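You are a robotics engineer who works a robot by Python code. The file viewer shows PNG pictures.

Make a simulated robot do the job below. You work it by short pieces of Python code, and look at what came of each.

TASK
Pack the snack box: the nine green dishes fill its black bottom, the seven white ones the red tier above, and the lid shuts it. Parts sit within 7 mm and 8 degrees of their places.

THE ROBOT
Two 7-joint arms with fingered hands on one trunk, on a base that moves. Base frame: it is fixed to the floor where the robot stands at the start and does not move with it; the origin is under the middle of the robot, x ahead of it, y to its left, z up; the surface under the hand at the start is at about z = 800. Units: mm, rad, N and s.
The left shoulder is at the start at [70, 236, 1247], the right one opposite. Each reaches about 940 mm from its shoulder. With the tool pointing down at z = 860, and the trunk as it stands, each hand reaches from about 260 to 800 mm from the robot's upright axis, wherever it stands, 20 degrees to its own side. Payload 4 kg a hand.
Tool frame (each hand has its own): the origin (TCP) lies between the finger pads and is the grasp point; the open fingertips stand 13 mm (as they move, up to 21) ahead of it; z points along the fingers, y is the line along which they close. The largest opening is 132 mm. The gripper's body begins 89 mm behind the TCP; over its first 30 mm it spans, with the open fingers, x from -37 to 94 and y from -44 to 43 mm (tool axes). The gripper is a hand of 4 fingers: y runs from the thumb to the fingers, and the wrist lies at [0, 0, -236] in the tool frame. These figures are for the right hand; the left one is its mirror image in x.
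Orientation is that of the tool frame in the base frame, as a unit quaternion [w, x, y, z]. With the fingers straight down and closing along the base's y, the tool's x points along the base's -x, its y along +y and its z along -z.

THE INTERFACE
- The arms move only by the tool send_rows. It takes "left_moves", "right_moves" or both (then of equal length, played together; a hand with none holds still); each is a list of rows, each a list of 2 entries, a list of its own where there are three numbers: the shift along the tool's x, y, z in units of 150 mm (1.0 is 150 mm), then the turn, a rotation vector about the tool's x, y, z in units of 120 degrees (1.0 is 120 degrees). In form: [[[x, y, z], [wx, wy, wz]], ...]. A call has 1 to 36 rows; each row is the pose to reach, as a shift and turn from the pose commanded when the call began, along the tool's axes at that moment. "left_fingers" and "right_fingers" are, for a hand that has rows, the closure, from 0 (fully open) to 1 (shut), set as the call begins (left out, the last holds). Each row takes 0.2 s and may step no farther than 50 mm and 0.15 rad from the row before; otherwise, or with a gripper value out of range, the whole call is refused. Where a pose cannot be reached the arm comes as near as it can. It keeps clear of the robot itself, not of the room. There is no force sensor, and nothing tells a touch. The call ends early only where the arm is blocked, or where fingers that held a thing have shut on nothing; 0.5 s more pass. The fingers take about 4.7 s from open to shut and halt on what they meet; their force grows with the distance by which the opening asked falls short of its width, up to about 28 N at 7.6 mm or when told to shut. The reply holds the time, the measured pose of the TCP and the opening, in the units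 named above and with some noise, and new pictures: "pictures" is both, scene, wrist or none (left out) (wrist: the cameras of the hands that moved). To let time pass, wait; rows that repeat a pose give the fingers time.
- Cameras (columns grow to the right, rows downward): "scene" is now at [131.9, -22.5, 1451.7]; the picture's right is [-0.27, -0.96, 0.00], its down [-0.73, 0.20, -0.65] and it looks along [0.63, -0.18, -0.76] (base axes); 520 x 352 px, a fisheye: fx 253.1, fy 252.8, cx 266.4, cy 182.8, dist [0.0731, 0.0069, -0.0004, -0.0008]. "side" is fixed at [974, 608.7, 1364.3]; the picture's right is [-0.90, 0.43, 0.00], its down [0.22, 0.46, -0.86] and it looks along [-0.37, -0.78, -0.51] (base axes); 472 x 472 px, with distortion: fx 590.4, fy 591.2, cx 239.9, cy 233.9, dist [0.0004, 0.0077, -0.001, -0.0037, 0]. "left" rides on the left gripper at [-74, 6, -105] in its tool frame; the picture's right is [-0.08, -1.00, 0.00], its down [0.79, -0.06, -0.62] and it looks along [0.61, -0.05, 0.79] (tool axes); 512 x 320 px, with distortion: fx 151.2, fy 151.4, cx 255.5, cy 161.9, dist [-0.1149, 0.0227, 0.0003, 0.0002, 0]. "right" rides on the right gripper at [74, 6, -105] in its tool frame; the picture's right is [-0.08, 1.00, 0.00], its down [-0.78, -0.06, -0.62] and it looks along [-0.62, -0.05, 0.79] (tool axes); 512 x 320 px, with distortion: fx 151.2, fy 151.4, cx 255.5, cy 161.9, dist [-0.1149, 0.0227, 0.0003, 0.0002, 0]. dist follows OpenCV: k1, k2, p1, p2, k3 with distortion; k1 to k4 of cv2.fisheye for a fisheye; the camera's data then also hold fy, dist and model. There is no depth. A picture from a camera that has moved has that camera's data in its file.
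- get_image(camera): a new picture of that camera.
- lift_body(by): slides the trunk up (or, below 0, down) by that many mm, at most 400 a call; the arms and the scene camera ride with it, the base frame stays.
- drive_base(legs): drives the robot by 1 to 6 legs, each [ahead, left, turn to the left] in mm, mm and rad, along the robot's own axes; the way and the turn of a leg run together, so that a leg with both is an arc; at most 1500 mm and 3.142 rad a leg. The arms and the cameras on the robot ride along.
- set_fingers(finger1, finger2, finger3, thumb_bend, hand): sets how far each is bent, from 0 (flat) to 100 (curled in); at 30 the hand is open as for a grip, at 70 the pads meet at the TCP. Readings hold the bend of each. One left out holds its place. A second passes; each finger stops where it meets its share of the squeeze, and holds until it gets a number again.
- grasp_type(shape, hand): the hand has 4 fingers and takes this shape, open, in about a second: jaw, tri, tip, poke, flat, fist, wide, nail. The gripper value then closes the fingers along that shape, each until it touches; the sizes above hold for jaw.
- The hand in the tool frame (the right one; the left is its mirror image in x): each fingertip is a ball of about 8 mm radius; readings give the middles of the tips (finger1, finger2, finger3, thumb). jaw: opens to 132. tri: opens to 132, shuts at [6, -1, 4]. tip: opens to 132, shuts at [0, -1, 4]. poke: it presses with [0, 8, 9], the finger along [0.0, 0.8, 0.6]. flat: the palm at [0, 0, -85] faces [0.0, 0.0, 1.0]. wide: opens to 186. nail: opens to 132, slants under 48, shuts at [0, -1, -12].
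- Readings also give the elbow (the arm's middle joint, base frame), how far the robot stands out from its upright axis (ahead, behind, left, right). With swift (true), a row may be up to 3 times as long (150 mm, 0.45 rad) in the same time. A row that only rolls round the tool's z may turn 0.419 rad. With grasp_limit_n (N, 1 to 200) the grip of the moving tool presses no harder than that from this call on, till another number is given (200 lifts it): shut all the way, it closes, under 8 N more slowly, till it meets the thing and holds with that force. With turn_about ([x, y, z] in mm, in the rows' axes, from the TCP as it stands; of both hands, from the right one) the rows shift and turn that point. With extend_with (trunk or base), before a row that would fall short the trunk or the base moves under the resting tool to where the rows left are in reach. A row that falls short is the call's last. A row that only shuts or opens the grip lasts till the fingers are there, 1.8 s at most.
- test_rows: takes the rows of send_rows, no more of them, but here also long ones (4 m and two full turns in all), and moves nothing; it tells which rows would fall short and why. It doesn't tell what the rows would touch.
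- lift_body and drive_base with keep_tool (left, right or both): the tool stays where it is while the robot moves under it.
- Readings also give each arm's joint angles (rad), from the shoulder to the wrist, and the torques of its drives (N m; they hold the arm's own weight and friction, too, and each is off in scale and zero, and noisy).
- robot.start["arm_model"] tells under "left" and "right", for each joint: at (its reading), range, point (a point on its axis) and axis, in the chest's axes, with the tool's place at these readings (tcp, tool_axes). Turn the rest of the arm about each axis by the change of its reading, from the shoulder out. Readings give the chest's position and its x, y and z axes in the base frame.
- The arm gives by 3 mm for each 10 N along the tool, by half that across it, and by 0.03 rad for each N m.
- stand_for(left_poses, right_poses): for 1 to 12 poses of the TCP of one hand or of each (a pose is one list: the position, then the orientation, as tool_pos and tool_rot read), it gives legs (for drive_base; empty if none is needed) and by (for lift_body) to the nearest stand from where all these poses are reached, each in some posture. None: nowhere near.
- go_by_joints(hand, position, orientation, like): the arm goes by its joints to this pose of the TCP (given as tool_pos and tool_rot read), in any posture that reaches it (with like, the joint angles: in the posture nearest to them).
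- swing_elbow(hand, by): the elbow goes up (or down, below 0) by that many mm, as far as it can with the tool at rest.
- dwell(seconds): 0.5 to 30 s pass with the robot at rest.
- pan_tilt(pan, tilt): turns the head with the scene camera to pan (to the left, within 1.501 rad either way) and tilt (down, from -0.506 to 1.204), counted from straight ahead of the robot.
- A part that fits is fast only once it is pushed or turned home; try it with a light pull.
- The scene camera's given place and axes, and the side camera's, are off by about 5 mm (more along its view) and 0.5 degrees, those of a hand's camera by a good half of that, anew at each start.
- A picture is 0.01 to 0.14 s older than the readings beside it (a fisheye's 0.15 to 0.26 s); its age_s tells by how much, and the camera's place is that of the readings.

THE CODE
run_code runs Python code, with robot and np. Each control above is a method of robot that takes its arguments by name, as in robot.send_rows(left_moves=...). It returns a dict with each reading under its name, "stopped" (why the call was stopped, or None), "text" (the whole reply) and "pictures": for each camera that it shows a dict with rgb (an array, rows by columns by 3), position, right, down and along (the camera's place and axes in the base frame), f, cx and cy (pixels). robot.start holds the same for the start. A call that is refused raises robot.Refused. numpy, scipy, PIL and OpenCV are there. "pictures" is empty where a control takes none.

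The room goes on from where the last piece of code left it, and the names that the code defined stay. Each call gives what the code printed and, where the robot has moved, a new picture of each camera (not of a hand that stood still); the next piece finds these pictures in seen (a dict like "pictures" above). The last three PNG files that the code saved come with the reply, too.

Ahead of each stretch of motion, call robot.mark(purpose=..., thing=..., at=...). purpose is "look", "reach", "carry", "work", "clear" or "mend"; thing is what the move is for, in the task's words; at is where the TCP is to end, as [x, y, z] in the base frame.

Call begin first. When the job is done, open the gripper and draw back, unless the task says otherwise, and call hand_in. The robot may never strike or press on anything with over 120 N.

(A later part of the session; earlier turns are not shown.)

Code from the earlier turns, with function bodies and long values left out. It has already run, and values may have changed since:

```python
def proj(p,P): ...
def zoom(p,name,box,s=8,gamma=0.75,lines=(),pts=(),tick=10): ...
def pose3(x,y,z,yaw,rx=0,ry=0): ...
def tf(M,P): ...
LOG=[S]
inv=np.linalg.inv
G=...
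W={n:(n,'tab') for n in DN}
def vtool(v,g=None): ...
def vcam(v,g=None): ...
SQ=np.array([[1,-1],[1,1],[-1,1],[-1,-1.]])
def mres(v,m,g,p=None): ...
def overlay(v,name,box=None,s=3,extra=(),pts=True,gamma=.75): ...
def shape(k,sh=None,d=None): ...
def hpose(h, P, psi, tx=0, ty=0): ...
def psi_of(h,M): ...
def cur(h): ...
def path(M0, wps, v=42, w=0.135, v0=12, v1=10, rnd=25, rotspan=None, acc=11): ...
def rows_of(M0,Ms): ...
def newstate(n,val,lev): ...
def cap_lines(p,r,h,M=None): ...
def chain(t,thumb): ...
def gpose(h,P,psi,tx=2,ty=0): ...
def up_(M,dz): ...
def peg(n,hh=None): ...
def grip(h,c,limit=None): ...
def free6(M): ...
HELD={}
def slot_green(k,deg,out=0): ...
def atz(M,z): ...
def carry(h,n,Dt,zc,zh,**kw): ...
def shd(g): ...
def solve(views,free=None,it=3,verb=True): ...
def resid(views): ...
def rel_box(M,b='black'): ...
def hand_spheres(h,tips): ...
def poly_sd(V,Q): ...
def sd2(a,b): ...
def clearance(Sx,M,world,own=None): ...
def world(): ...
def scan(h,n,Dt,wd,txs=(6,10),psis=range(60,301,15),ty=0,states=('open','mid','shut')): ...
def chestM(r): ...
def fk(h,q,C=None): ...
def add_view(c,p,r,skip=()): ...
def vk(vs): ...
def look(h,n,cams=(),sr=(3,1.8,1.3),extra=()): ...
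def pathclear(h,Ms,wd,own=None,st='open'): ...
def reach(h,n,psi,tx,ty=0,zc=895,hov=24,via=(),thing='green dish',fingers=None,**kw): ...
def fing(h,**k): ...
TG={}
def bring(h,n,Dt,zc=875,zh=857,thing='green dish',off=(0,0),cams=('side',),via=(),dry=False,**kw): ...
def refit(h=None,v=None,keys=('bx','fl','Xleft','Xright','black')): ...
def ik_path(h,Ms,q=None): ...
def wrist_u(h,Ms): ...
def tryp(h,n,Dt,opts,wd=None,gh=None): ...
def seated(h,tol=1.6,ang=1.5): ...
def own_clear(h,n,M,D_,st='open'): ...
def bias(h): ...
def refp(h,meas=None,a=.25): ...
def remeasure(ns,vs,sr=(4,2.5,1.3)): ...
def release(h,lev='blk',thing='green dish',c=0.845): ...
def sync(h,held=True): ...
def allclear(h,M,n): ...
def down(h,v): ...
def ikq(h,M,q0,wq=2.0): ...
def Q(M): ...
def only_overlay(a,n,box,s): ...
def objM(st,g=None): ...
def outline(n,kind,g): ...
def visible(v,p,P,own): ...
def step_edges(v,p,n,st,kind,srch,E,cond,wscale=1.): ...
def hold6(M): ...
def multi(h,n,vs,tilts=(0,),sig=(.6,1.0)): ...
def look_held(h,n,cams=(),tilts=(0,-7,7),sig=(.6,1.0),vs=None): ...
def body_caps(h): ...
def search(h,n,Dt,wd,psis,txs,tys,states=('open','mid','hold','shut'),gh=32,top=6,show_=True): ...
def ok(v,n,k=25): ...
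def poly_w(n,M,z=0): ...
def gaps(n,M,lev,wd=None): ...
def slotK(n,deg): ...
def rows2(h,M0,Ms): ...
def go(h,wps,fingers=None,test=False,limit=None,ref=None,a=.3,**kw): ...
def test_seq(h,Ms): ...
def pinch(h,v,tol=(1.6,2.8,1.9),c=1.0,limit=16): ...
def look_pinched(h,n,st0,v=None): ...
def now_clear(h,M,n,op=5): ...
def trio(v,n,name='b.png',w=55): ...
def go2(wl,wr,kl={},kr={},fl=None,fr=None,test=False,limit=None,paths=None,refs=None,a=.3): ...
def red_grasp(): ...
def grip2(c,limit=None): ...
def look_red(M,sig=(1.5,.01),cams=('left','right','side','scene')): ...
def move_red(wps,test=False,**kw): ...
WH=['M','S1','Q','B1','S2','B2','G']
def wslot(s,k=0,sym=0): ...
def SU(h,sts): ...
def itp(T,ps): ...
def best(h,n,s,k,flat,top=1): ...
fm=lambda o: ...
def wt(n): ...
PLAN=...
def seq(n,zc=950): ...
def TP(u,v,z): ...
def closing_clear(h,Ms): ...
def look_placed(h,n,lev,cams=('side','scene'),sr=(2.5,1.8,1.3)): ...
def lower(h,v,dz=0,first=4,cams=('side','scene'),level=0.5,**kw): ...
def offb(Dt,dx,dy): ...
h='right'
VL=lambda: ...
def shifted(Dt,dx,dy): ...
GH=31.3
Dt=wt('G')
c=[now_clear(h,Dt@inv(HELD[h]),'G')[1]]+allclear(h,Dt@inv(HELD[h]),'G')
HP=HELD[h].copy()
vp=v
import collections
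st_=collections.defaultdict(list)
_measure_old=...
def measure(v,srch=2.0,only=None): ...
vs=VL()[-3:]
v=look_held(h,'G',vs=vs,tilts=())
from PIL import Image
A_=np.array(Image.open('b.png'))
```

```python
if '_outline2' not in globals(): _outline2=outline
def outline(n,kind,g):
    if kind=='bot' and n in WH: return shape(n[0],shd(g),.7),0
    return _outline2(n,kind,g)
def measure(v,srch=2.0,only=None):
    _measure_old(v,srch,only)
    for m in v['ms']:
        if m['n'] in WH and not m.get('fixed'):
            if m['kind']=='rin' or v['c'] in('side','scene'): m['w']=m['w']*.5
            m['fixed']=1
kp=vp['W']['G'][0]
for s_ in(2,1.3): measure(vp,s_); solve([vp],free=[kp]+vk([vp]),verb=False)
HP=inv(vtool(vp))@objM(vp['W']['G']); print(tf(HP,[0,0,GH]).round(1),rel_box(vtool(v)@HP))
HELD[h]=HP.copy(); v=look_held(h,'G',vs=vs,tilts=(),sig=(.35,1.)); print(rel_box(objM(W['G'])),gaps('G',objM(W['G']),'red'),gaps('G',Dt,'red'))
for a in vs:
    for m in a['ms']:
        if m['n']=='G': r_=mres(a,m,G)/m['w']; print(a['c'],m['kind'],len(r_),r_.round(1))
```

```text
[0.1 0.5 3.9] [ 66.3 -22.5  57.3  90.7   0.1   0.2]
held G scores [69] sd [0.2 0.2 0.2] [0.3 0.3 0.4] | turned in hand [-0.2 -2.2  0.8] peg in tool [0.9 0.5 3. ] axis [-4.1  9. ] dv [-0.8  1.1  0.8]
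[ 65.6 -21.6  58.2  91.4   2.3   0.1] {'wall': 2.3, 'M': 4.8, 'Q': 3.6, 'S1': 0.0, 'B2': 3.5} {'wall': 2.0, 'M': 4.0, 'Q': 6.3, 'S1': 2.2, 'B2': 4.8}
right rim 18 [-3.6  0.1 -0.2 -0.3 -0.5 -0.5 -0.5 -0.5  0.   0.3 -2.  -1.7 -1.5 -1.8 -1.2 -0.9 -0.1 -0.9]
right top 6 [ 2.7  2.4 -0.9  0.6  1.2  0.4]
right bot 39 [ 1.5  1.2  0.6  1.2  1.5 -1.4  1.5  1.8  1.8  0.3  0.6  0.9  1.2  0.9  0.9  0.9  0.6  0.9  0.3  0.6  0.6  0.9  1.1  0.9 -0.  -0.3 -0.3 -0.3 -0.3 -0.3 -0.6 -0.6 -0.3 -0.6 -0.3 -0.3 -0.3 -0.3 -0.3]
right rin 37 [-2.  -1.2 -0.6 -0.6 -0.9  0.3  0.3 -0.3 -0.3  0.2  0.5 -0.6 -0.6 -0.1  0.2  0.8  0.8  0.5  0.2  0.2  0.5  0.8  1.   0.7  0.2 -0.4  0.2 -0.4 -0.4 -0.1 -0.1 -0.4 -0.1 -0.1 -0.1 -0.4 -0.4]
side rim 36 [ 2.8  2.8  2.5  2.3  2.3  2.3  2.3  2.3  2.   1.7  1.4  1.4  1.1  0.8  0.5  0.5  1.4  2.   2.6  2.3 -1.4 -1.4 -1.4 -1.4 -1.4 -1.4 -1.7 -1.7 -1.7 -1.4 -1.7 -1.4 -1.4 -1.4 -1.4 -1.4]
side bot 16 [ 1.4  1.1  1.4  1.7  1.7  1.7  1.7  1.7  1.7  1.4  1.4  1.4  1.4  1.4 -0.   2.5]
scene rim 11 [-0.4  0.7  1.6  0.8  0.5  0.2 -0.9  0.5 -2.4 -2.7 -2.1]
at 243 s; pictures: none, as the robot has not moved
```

```python
def lower2(h,v,stages,level=.8,cams=('side','scene'),**kw):
    n,Dt=TG[h]; g=free6(objM(W[n])); Hi=inv(HELD[h]); wp=[]
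    for dx,dy,dz in stages:
        t6=free6(shifted(Dt,dx,dy)); t6[4:]=g[4:]*(1-level); wp.append(up_(pose3(*t6),dz)@Hi)
    go(h,wp,ref=vtool(v),**{**dict(v=11,v0=5,v1=4,rnd=3,a=.5),**kw})
    v2=look_held(h,n,cams=cams,tilts=(),sig=(.3,.5)); print('in box',rel_box(objM(W[n])),'want',rel_box(Dt),gaps(n,objM(W[n]),'red'),LOG[-1][h+'_fingertips'])
    zoom(v['p'],'b.png',(170,85,340,195),5); A_=np.array(Image.open('b.png')); zoom(v2['p'],'b.png',(170,85,340,195),5); Image.fromarray(np.vstack([A_,np.array(Image.open('b.png'))])).save('b.png'); return v2
TG[h]=('G',shifted(Dt,.4,-.4))
v=lower2(h,v,[(-2,0,47),(-2,0,39),(0,0,31),(0,0,26.5)])
overlay(v,'a.png',(140,30,380,210),5)
```

```text
6 rows; stopped None T [704.  -15.5 918.1] psi 193.2 err [0.5 0.5 0.2] [ 0.27 -0.14 -0.09] vs cmd [1.  0.4 0.4] q [ 1.77  0.59 -1.91  2.06 -1.11  0.03  1.22]
held G scores [87] sd [0.1 0.2 0.2] [0.2 0.3 0.3] | turned in hand [-0.3 -0.3  0.1] peg in tool [1.1 0.4 2.7] axis [-3.8  8.7] dv [-0.2 -0.8 -0.1]
in box [ 68.7 -22.9  34.   90.1   1.   -0.4] want [ 67.9 -22.9   7.2  90.    0.    0. ] {'wall': 0.7, 'M': 3.5, 'Q': 7.3, 'S1': 3.2, 'B2': 5.0} [[23.4, 78.2, 2.7], [-0.3, 11.5, 4.8], [-23.0, 81.8, 1.5], [-0.5, -13.3, 3.5]]
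at 244 s; pictures: scene, right, side, b.png, a.png
```

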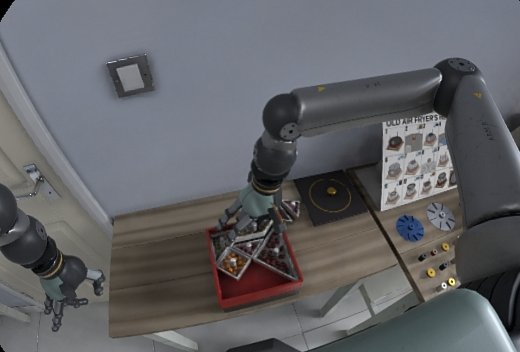

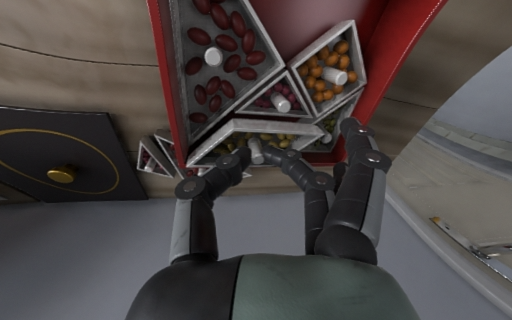

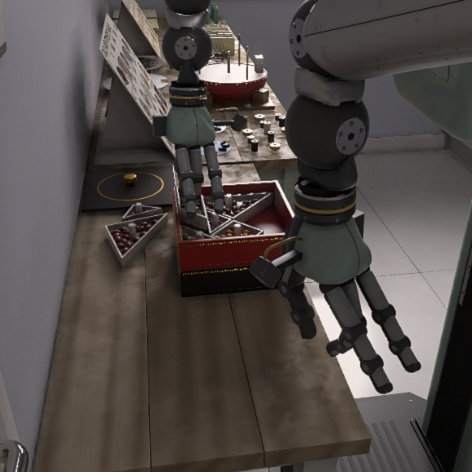

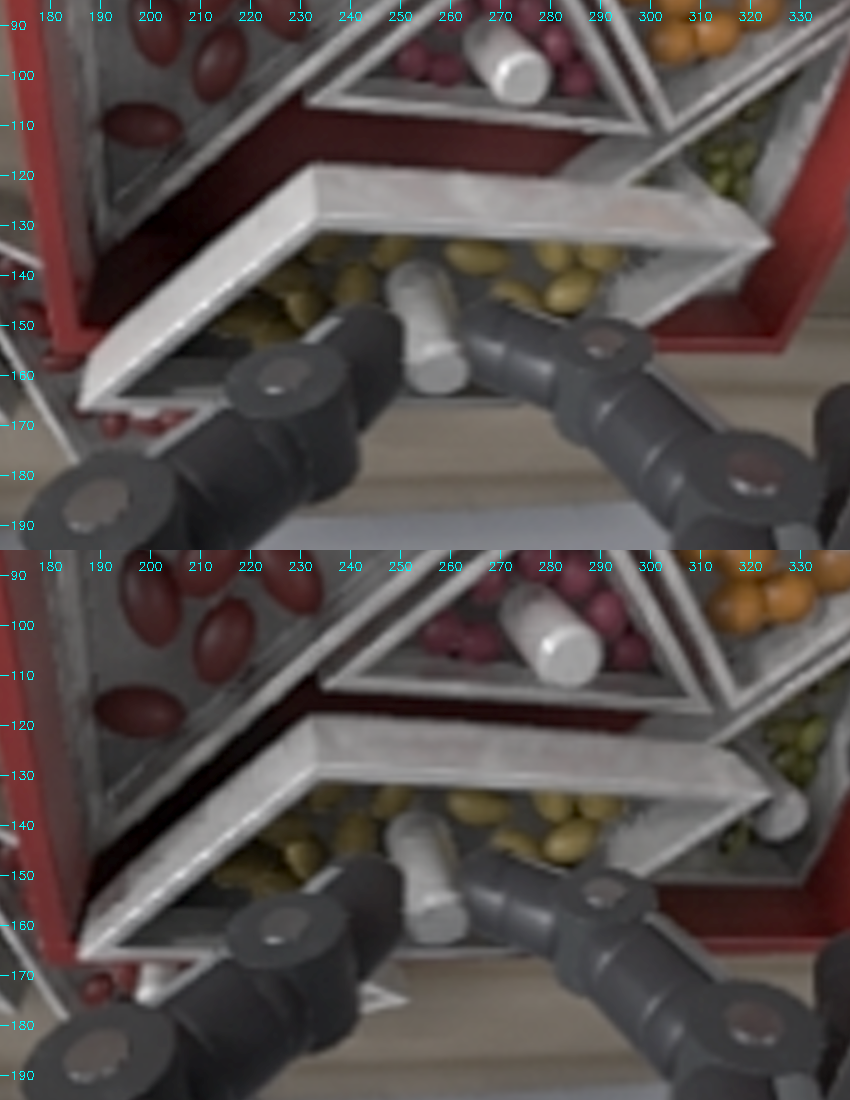

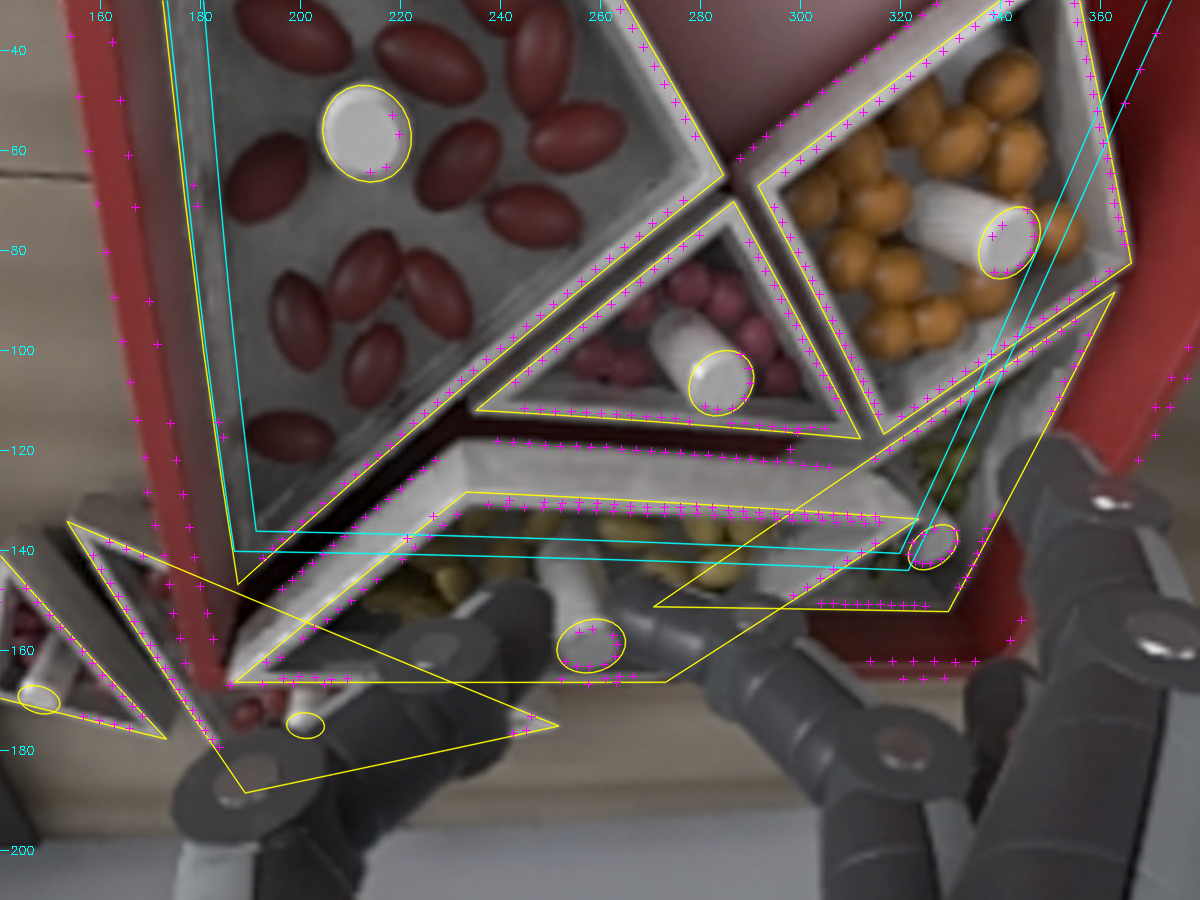

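```python
TG[h]=('G',shifted(Dt,.8,-.4))
v=lower2(h,v,[(0,0,.6)],level=.3,v=10); print(now_clear(h,vtool(v),'G'))
overlay(v,'a.png',(140,30,380,210),5); seated(h,1.6,1.5)
```

```text
Traceback (most recent call last):
  File "code141", line 2, in <module>
    v=lower2(h,v,[(0,0,.6)],level=.3,v=10); print(now_clear(h,vtool(v),'G'))
TypeError: lower2() got multiple values for argument 'v'
at 244 s; pictures: none, as the robot has not moved
```

```python
v=lower2(h,v,[(0,0,.6)],level=.3); print(now_clear(h,vtool(v),'G'))
overlay(v,'a.png',(140,30,380,210),5); seated(h,1.6,1.5)
```

```text
6 rows; stopped None T [701.2 -15.7 890.8] psi 193.2 err [-2.7  1.2 -1. ] [-0.09  0.1   0.04] vs cmd [-1.9  1.  -0.7] q [ 1.72  0.58 -1.93  2.03 -1.09 -0.02  1.2 ]
held G scores [70] sd [0.2 0.2 0.2] [0.3 0.4 0.4] | turned in hand [ 0.3 -0.1  0. ] peg in tool [1.2 0.1 2.5] axis [-4.1  8.6] dv [-1.9 -0.3 -0.1]
in box [ 67.2 -22.9   7.1  90.    0.5  -0. ] want [ 68.3 -22.9   7.2  90.    0.    0. ] {'wall': 2.3, 'M': 4.5, 'Q': 6.3, 'S1': 1.9, 'B2': 4.2} [[23.4, 78.2, 2.7], [-0.3, 11.5, 4.8], [-23.0, 81.8, 1.5], [-0.5, -13.3, 3.5]]
((3.8, 'M:8'), (3.8, 'M:8'))
off [ 0.   1.1 -0.1] [ 0.  -0.  -0.5]
at 246 s; pictures: scene, right, side, b.png, a.png
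```

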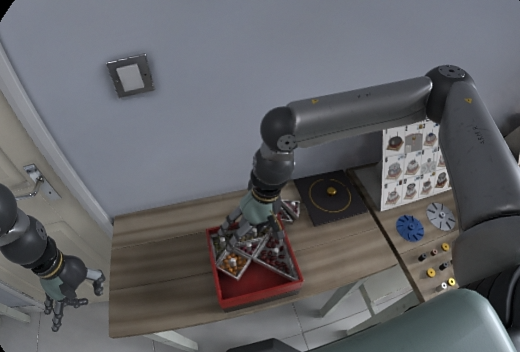

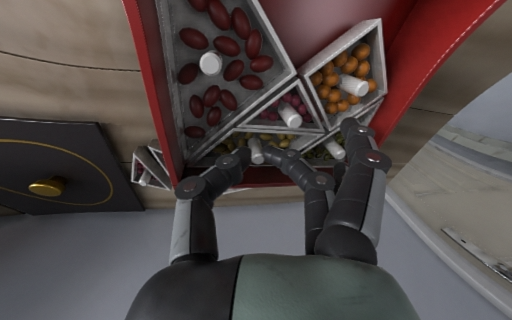

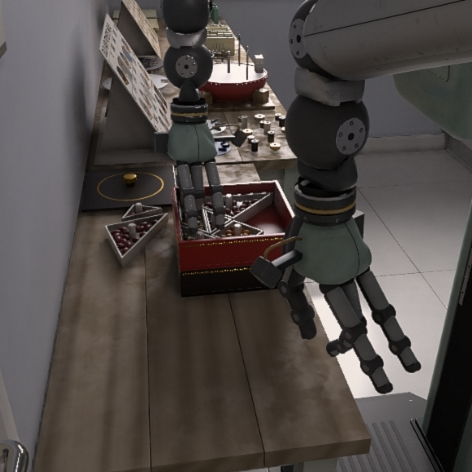

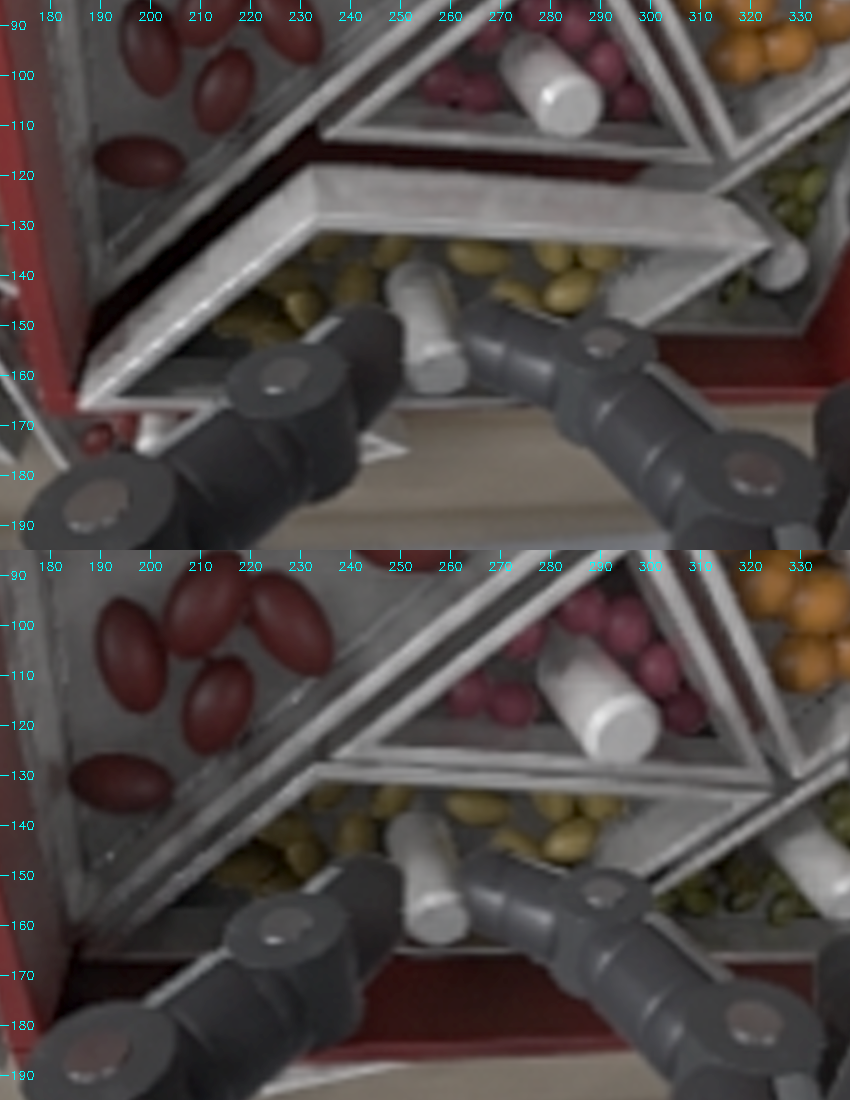

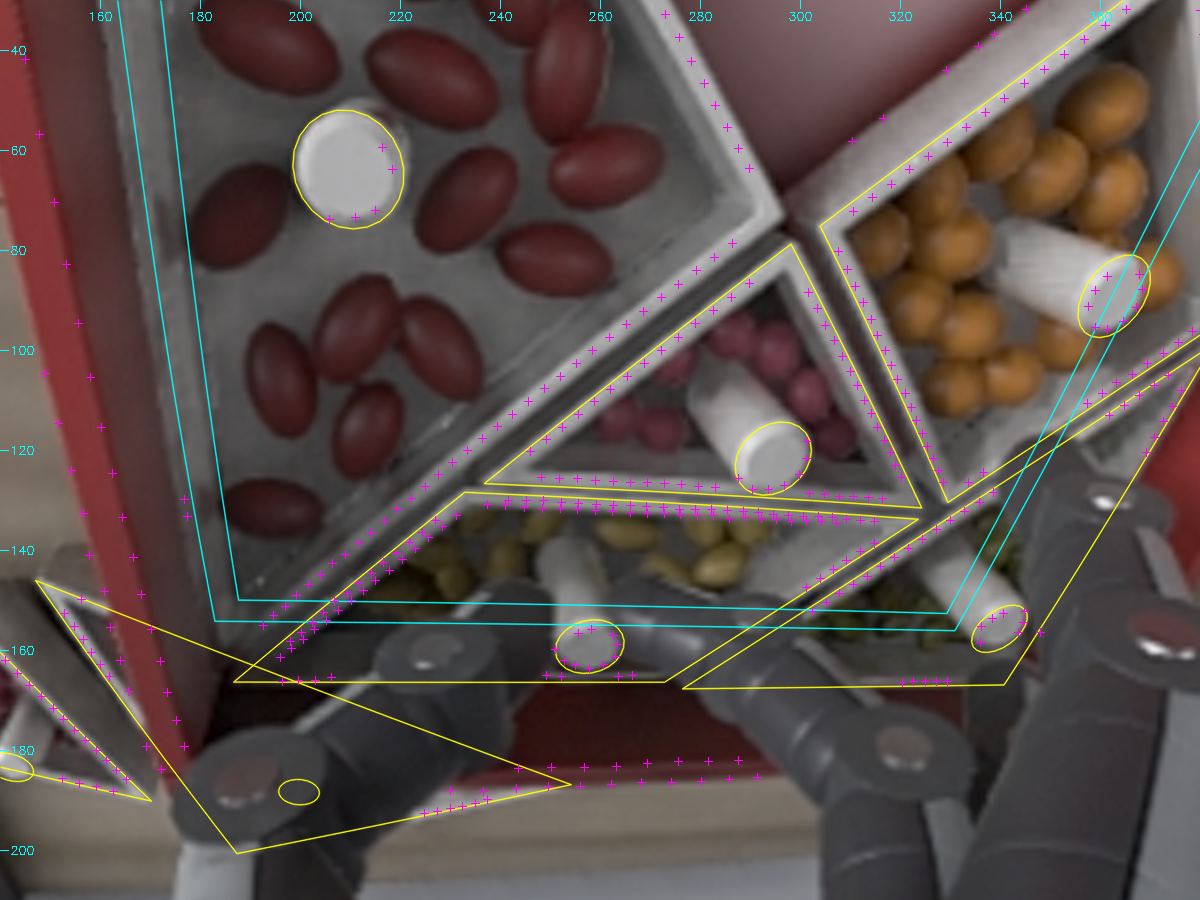

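```python
v=release(h,lev='red',thing='white dish',c=.845)
remeasure(['Q','B2'],[v],sr=(2,1.3))
GH=31
o=search('right','B1',wt('B1'),world(),range(135,205,3),(6,8,10,12),(-6,-3,0,3,6),states=('open','hold','shut'),gh=GH,top=10)
print(gaps('B1',wt('B1'),'red'),gaps('S2',wt('S2'),'red'))
print('B1 to box',min(poly_sd(SQ*96.4,poly_w('B1',inv(objM(W['red']))@objM(W['B1'])))),'to S2',poly_sd(poly_w('B1',objM(W['B1'])),poly_w('S2',objM(W['S2']))).min())
```

```text
grip None 247.2 21.0 [[23.1, 100.6, -10.9], [0.2, 18.7, 4.4], [-23.2, 100.9, -10.9], [0.3, -18.9, 4.3]] [700.9 -15.8 890.5]
placed G [ 66.6 -23.4   7.2  89.9   0.    0. ] [0.113 0.188 0.003] pts [56, 19, 7] {'wall': 2.8, 'M': 5.1, 'Q': 6.3, 'S1': 1.3, 'B2': 3.4}
  Q [  0.4  46.  135.4] moved [0.8 0.2] [0.14 0.13 0.  ]
  B2 [ -1.  -61.  269.8] moved [-0.1  0.2] [0.12 0.14 0.  ]
right B1 rot 29
   (5.9, 180, 209, 12, 6, (18.8, 'table:11'), (5.9, 'red:8'), 10.4)
   (5.4, 177, 206, 12, 6, (18.8, 'table:11'), (5.4, 'red:8'), 10.7)
   (5.1, 174, 203, 12, 6, (18.8, 'table:11'), (5.1, 'red:8'), 11.1)
   (4.9, 141, 170, 12, -6, (13.7, 'wall:8'), (4.9, 'red:2'), 15.3)
   (4.8, 180, 209, 12, 3, (18.8, 'table:11'), (4.8, 'red:8'), 10.3)
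   (4.8, 138, 167, 12, -6, (12.3, 'wall:8'), (4.8, 'red:2'), 14.3)
   (4.8, 135, 164, 12, -6, (10.9, 'wall:8'), (4.8, 'red:2'), 13.4)
   (4.6, 144, 173, 12, -6, (15.3, 'wall:8'), (4.6, 'red:8'), 16.2)
   (4.4, 183, 212, 12, 6, (18.8, 'table:11'), (4.4, 'red:8'), 10.1)
   (4.3, 177, 206, 12, 3, (18.8, 'table:11'), (4.3, 'red:8'), 10.6)
{'wall': 2.0, 'Q': 4.0, 'S1': 5.3, 'B2': 3.2} {'wall': 2.0, 'Q': 2.5}
B1 to box 52.19666196913998 to S2 13.675574983203912
at 247 s; pictures: scene, right, side
```

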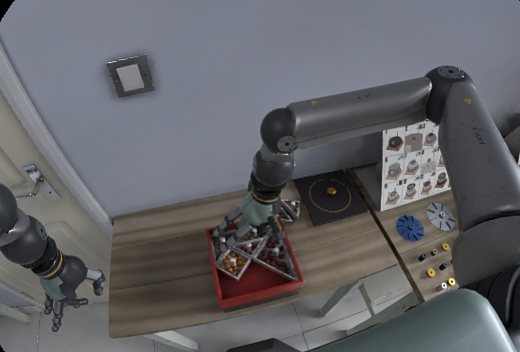

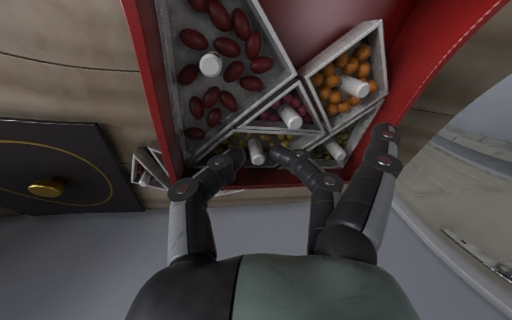

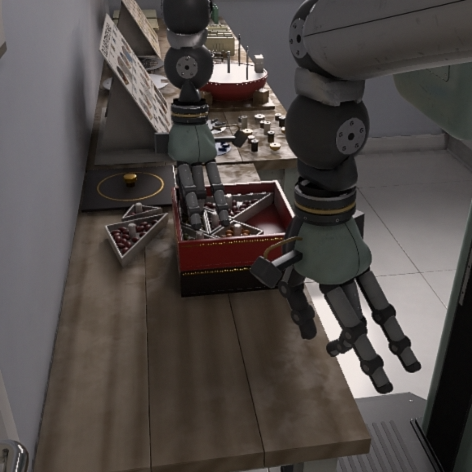

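```python
PLAN['B1']=('right',178,11.5,5); Ms=[up_(cur(h),40)]+seq('B1',962); t=robot.test_rows(right_moves=rows_of(cur(h),Ms))['text'].split('\n')[0]; print(t)
Q_=ik_path(h,path(cur(h),Ms,v=15,w=.06)); print(Q_.min(0).round(2),Q_.max(0).round(2)); assert t.startswith('every') and Q_[:,3].max()<2.47
v=reach(h,'B1',178,11.5,5,zc=930,hov=22,thing='white dish',rnd=20); ok(v,'B1')
v=down(h,v); ok(v,'B1'); v=pinch(h,v); HP=HELD[h].copy(); vp=v
Dt=wt('B1'); c=[now_clear(h,Dt@inv(HELD[h]),'B1')[1]]+allclear(h,Dt@inv(HELD[h]),'B1'); print(c)
bring(h,'B1',Dt,zc=924,zh=908,off=offb(Dt,2,0),dry=True,rnd=16,v=28)
overlay(v,'a.png',(120,20,400,240),4)
```

```text
every row is in reach
[ 1.62  0.58 -1.98  1.67 -1.15 -0.14  1.08] [ 1.84  0.71 -1.82  2.44 -0.97  0.16  1.36]
path (3.5, 'G:11') every row is in reach
10 rows; stopped None T [807.6 -81.8 857.9] psi 178.2 err [ 0.1 -2.1  0.9] [ 0.12 -0.23  0.15] vs cmd [-0.5 -1.9  0.7] q [ 1.65  0.65 -1.98  1.7  -0.99  0.03  1.09]
look B1 pts 131 moved [ 0.6 -0.2] 0.1 peg in tool [ 2.3 -2.6 26.7] dv [ 0.001  0.079  0.204 -0.002  0.003 -0.   ]
clear [(19.0, 'table:11'), (20.6, 'table:11'), (20.6, 'table:11')] own rim (np.float64(10.7), 11)
4 rows; stopped None T [806.8 -79.6 835.3] psi 178.1 err [-0.6  0.3  0.6] [ 0.12 -0.22  0.04] vs cmd [-0.7 -0.3  0.9] q [ 1.61  0.63 -1.98  1.67 -0.96  0.    1.07]
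look B1 pts 150 moved [-0.4  0.5] -0.1 peg in tool [0.2 0.3 4.3] dv [-0.1    0.093  0.218  0.001 -0.003 -0.003]
grip None 253.0 9.3 [[23.3, 81.3, 2.5], [0.2, 10.4, 3.8], [-23.0, 81.4, 2.0], [0.3, -13.3, 2.7]] [807.5 -78.5 835.6]
pinched B1 slid [ 1.  -0.1] -1.4 peg in tool [-0.2 -0.   3.7] fit 134 0.21 [122, 111, 23]
[(5.5, 'red:8'), (7.4, 'red:4'), (4.4, 'red:8'), (6.1, 'red:8')]
path (25.8, 'table:11') (9.0, 'red:0') every row is in reach at place (7.4, 'red:4')
at 253 s; pictures: scene, right, side, a.png
```

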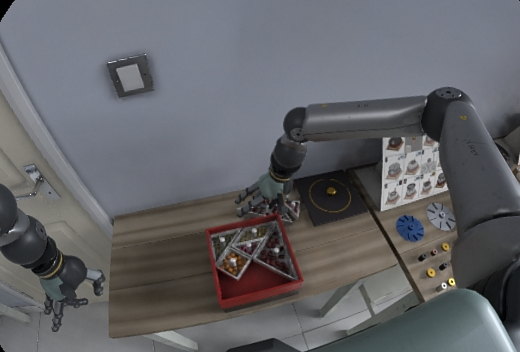

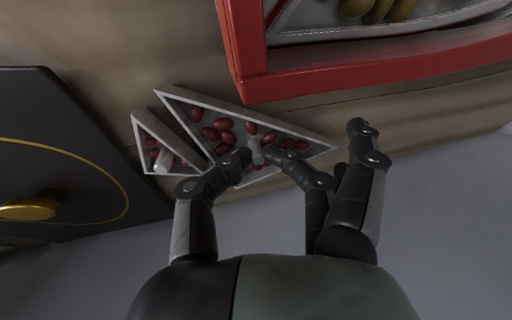

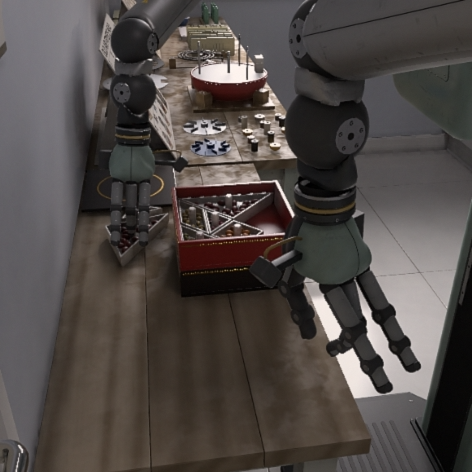

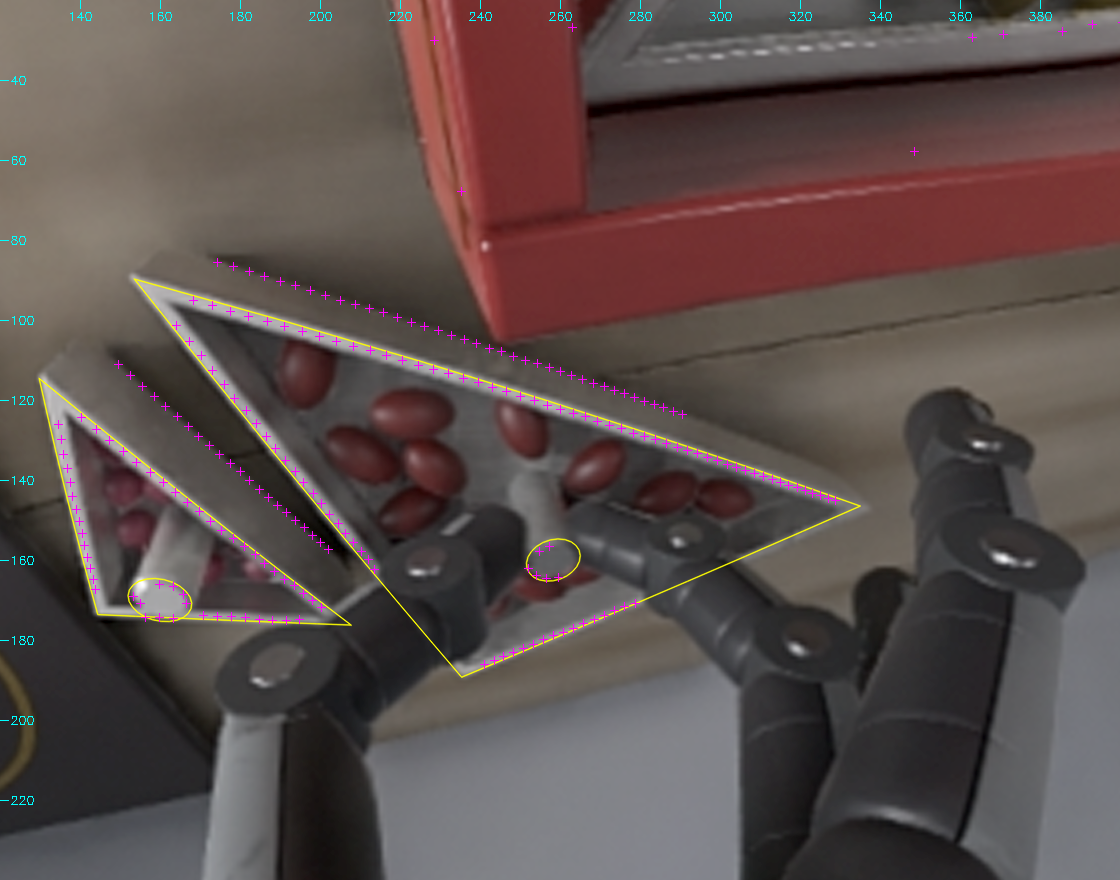

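```python
v=bring(h,'B1',Dt,zc=922,zh=907,off=offb(Dt,2,0),thing='white dish',cams=('side','scene'),rnd=18,v=30)
print(gaps('B1',objM(W['B1']),'red'),LOG[-1][h+'_fingertips'],'by pinch fit',rel_box(vtool(v)@HP))
overlay(v,'a.png',(120,20,400,250),4); trio(v,'B1',w=95)
```

```text
path (26.1, 'table:11') (8.1, 'red:0') every row is in reach at place (7.4, 'red:4')
16 rows; stopped None T [579.9   7.4 939.6] psi 208.8 err [ 3.  -0.1 -2. ] [-0.32  0.3   0.12] vs cmd [ 3.  -0.1 -1.4] q [ 1.8   0.58 -1.85  2.42 -1.12 -0.02  1.32]
held B1 scores [155, 156, 157, 155] sd [0.1 0.2 0.2] [0.2 0.3 0.3] | turned in hand [-1.4 -0.2  0.2] peg in tool [0.  0.1 3.2] axis [-4.5 10.2] dv [ 1.6  1.2 -0.5]
in box [-57.3   1.4  56.  180.2   1.    0.4] want [-59.7   0.    7.2 180.    0.    0. ]
{'wall': 3.0, 'Q': 1.3, 'S1': 3.3, 'B2': 1.8} [[23.3, 78.0, 3.8], [0.2, 10.4, 3.8], [-23.0, 78.5, 4.2], [0.3, -13.3, 2.7]] by pinch fit [-57.    0.7  55.5 180.   -0.4   0.2]
at 257 s; pictures: scene, right, side, a.png, b.png
```

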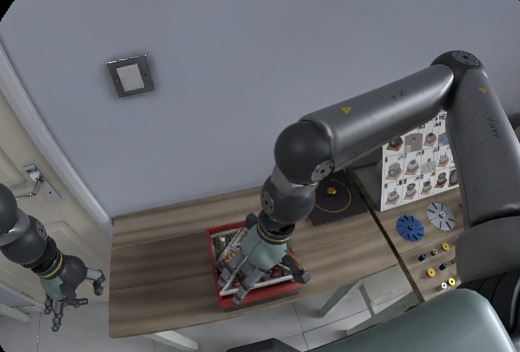

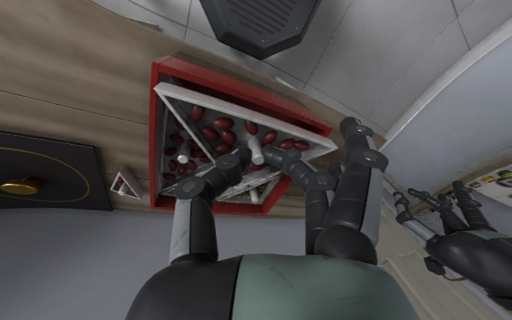

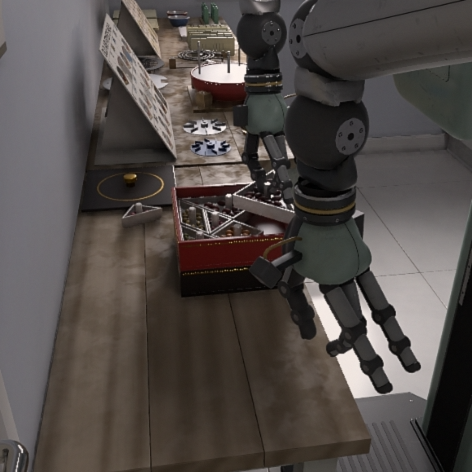

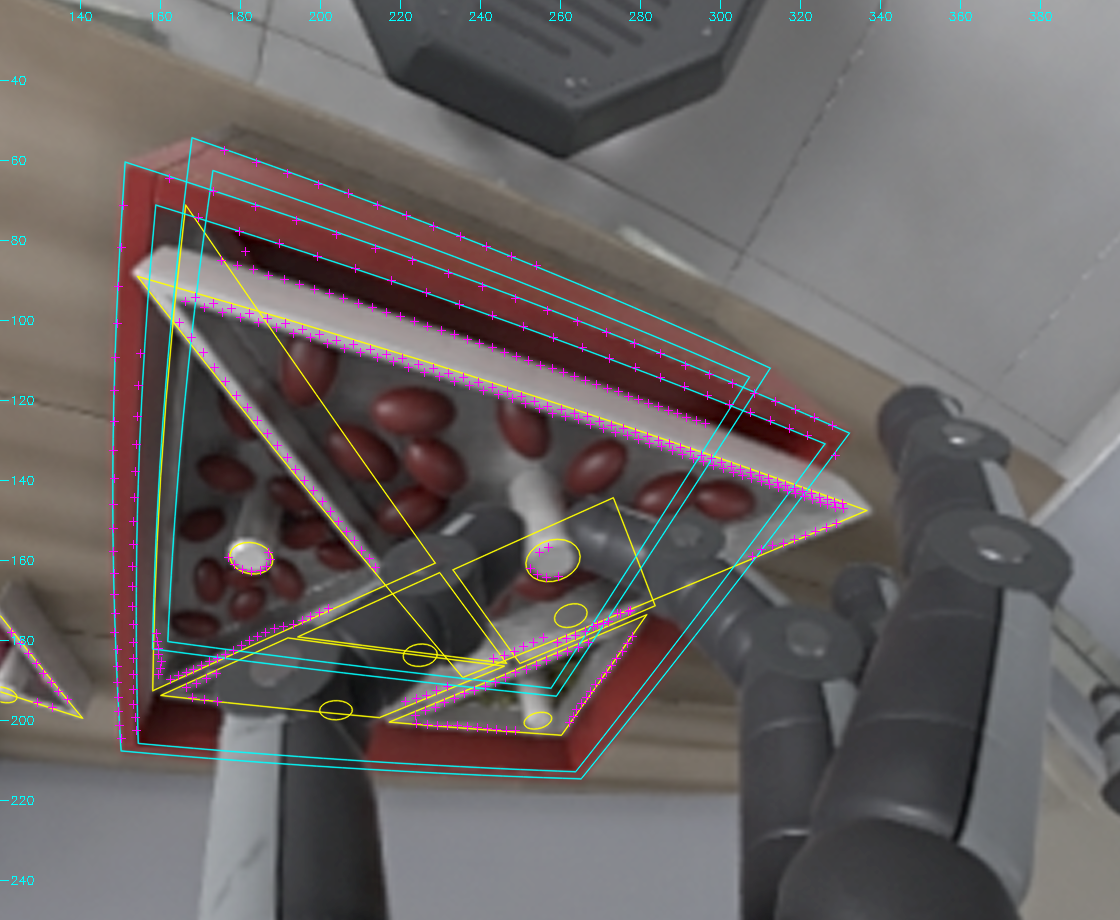

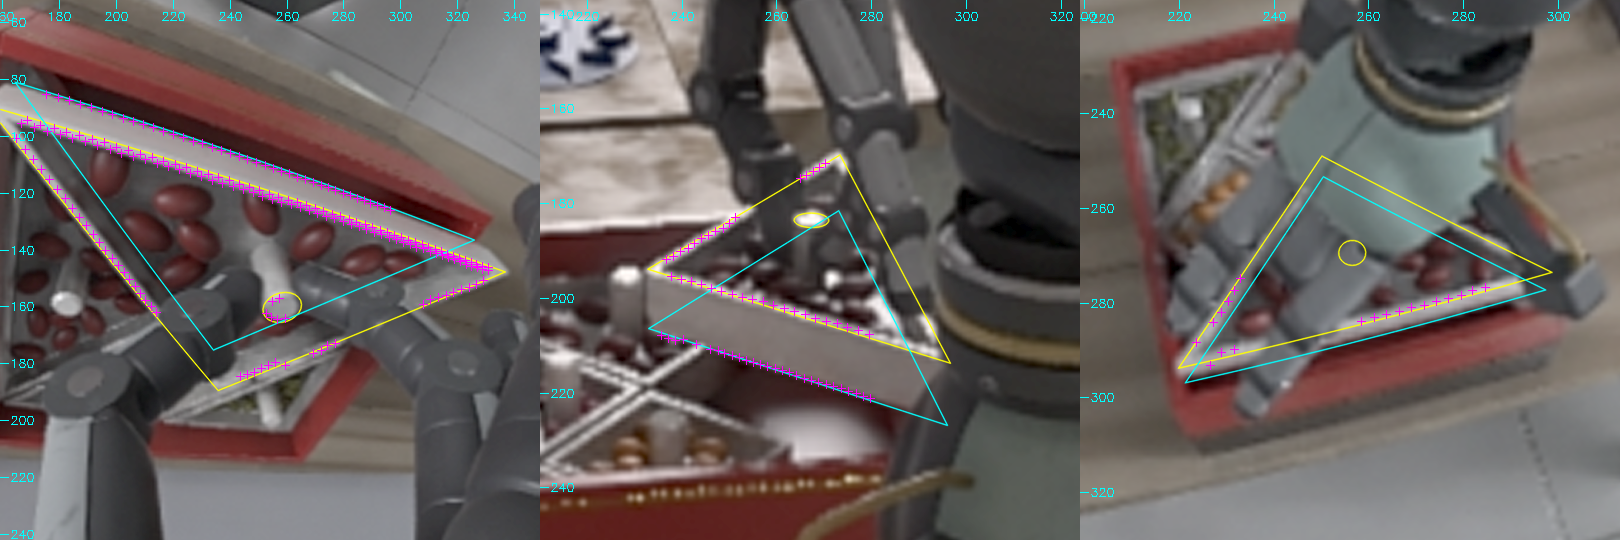

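```python
TG[h]=('B1',shifted(Dt,-.4,-.2))
v=lower2(h,v,[(2.3,.6,44),(2,.3,39),(0,0,31),(0,0,26.5)])
g_=gaps('B1',objM(W['B1']),'red'); g6=rel_box(objM(W['B1']))
overlay(v,'a.png',(120,20,400,250),4)
assert min(x for k_,x in g_.items() if k_!='wall')>2 and np.abs(g6[4:]).max()<1.5
v=lower2(h,v,[(0,0,23),(0,0,.3)],level=.5); print(now_clear(h,vtool(v),'B1'))
overlay(v,'a.png',(120,20,400,250),4); seated(h,1.6,1.)
```

```text
5 rows; stopped None T [575.4   5.8 918.9] psi 208.6 err [ 0.3 -0.8  1. ] [ 0.18 -0.    0.13] vs cmd [ 0.9 -0.5  0.7] q [ 1.75  0.56 -1.88  2.41 -1.11 -0.09  1.31]
held B1 scores [137] sd [0.1 0.2 0.2] [0.2 0.3 0.3] | turned in hand [-0.2 -0.1 -0. ] peg in tool [0.3 0.1 3. ] axis [-4.6 10. ] dv [0.4 0.2 0.8]
in box [-60.4  -0.7  34.1 180.2   0.6   0.2] want [-60.1  -0.2   7.2 180.    0.    0. ] {'wall': 1.0, 'Q': 5.0, 'S1': 5.9, 'B2': 2.7} [[23.3, 78.0, 3.8], [0.2, 10.4, 3.8], [-23.0, 78.5, 4.2], [0.3, -13.3, 2.7]]
6 rows; stopped None T [575.4   7.3 891.5] psi 208.2 err [0.5 0.6 0.1] [-0.35  0.09 -0.26] vs cmd [0.9 0.3 0.1] q [ 1.71  0.53 -1.94  2.38 -1.09 -0.16  1.29]
held B1 scores [53] sd [0.2 0.2 0.2] [0.3 0.3 0.3] | turned in hand [ 0.  -0.3 -0.2] peg in tool [ 0.5 -0.1  2.8] axis [-4.8  9.9] dv [-0.3  0.1  0.3]
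in box [-59.7   0.3   7.4 179.6  -0.1   0.3] want [-60.1  -0.2   7.2 180.    0.    0. ] {'wall': 1.4, 'Q': 3.5, 'S1': 5.2, 'B2': 3.4} [[23.3, 78.0, 3.8], [0.2, 10.4, 3.8], [-23.0, 78.5, 4.2], [0.3, -13.3, 2.7]]
((3.6, 'red:8'), (3.6, 'red:8'))
off [-0.4 -0.5  0.3] [-0.4  0.1 -0.3]
at 260 s; pictures: scene, right, side, b.png, a.png
```

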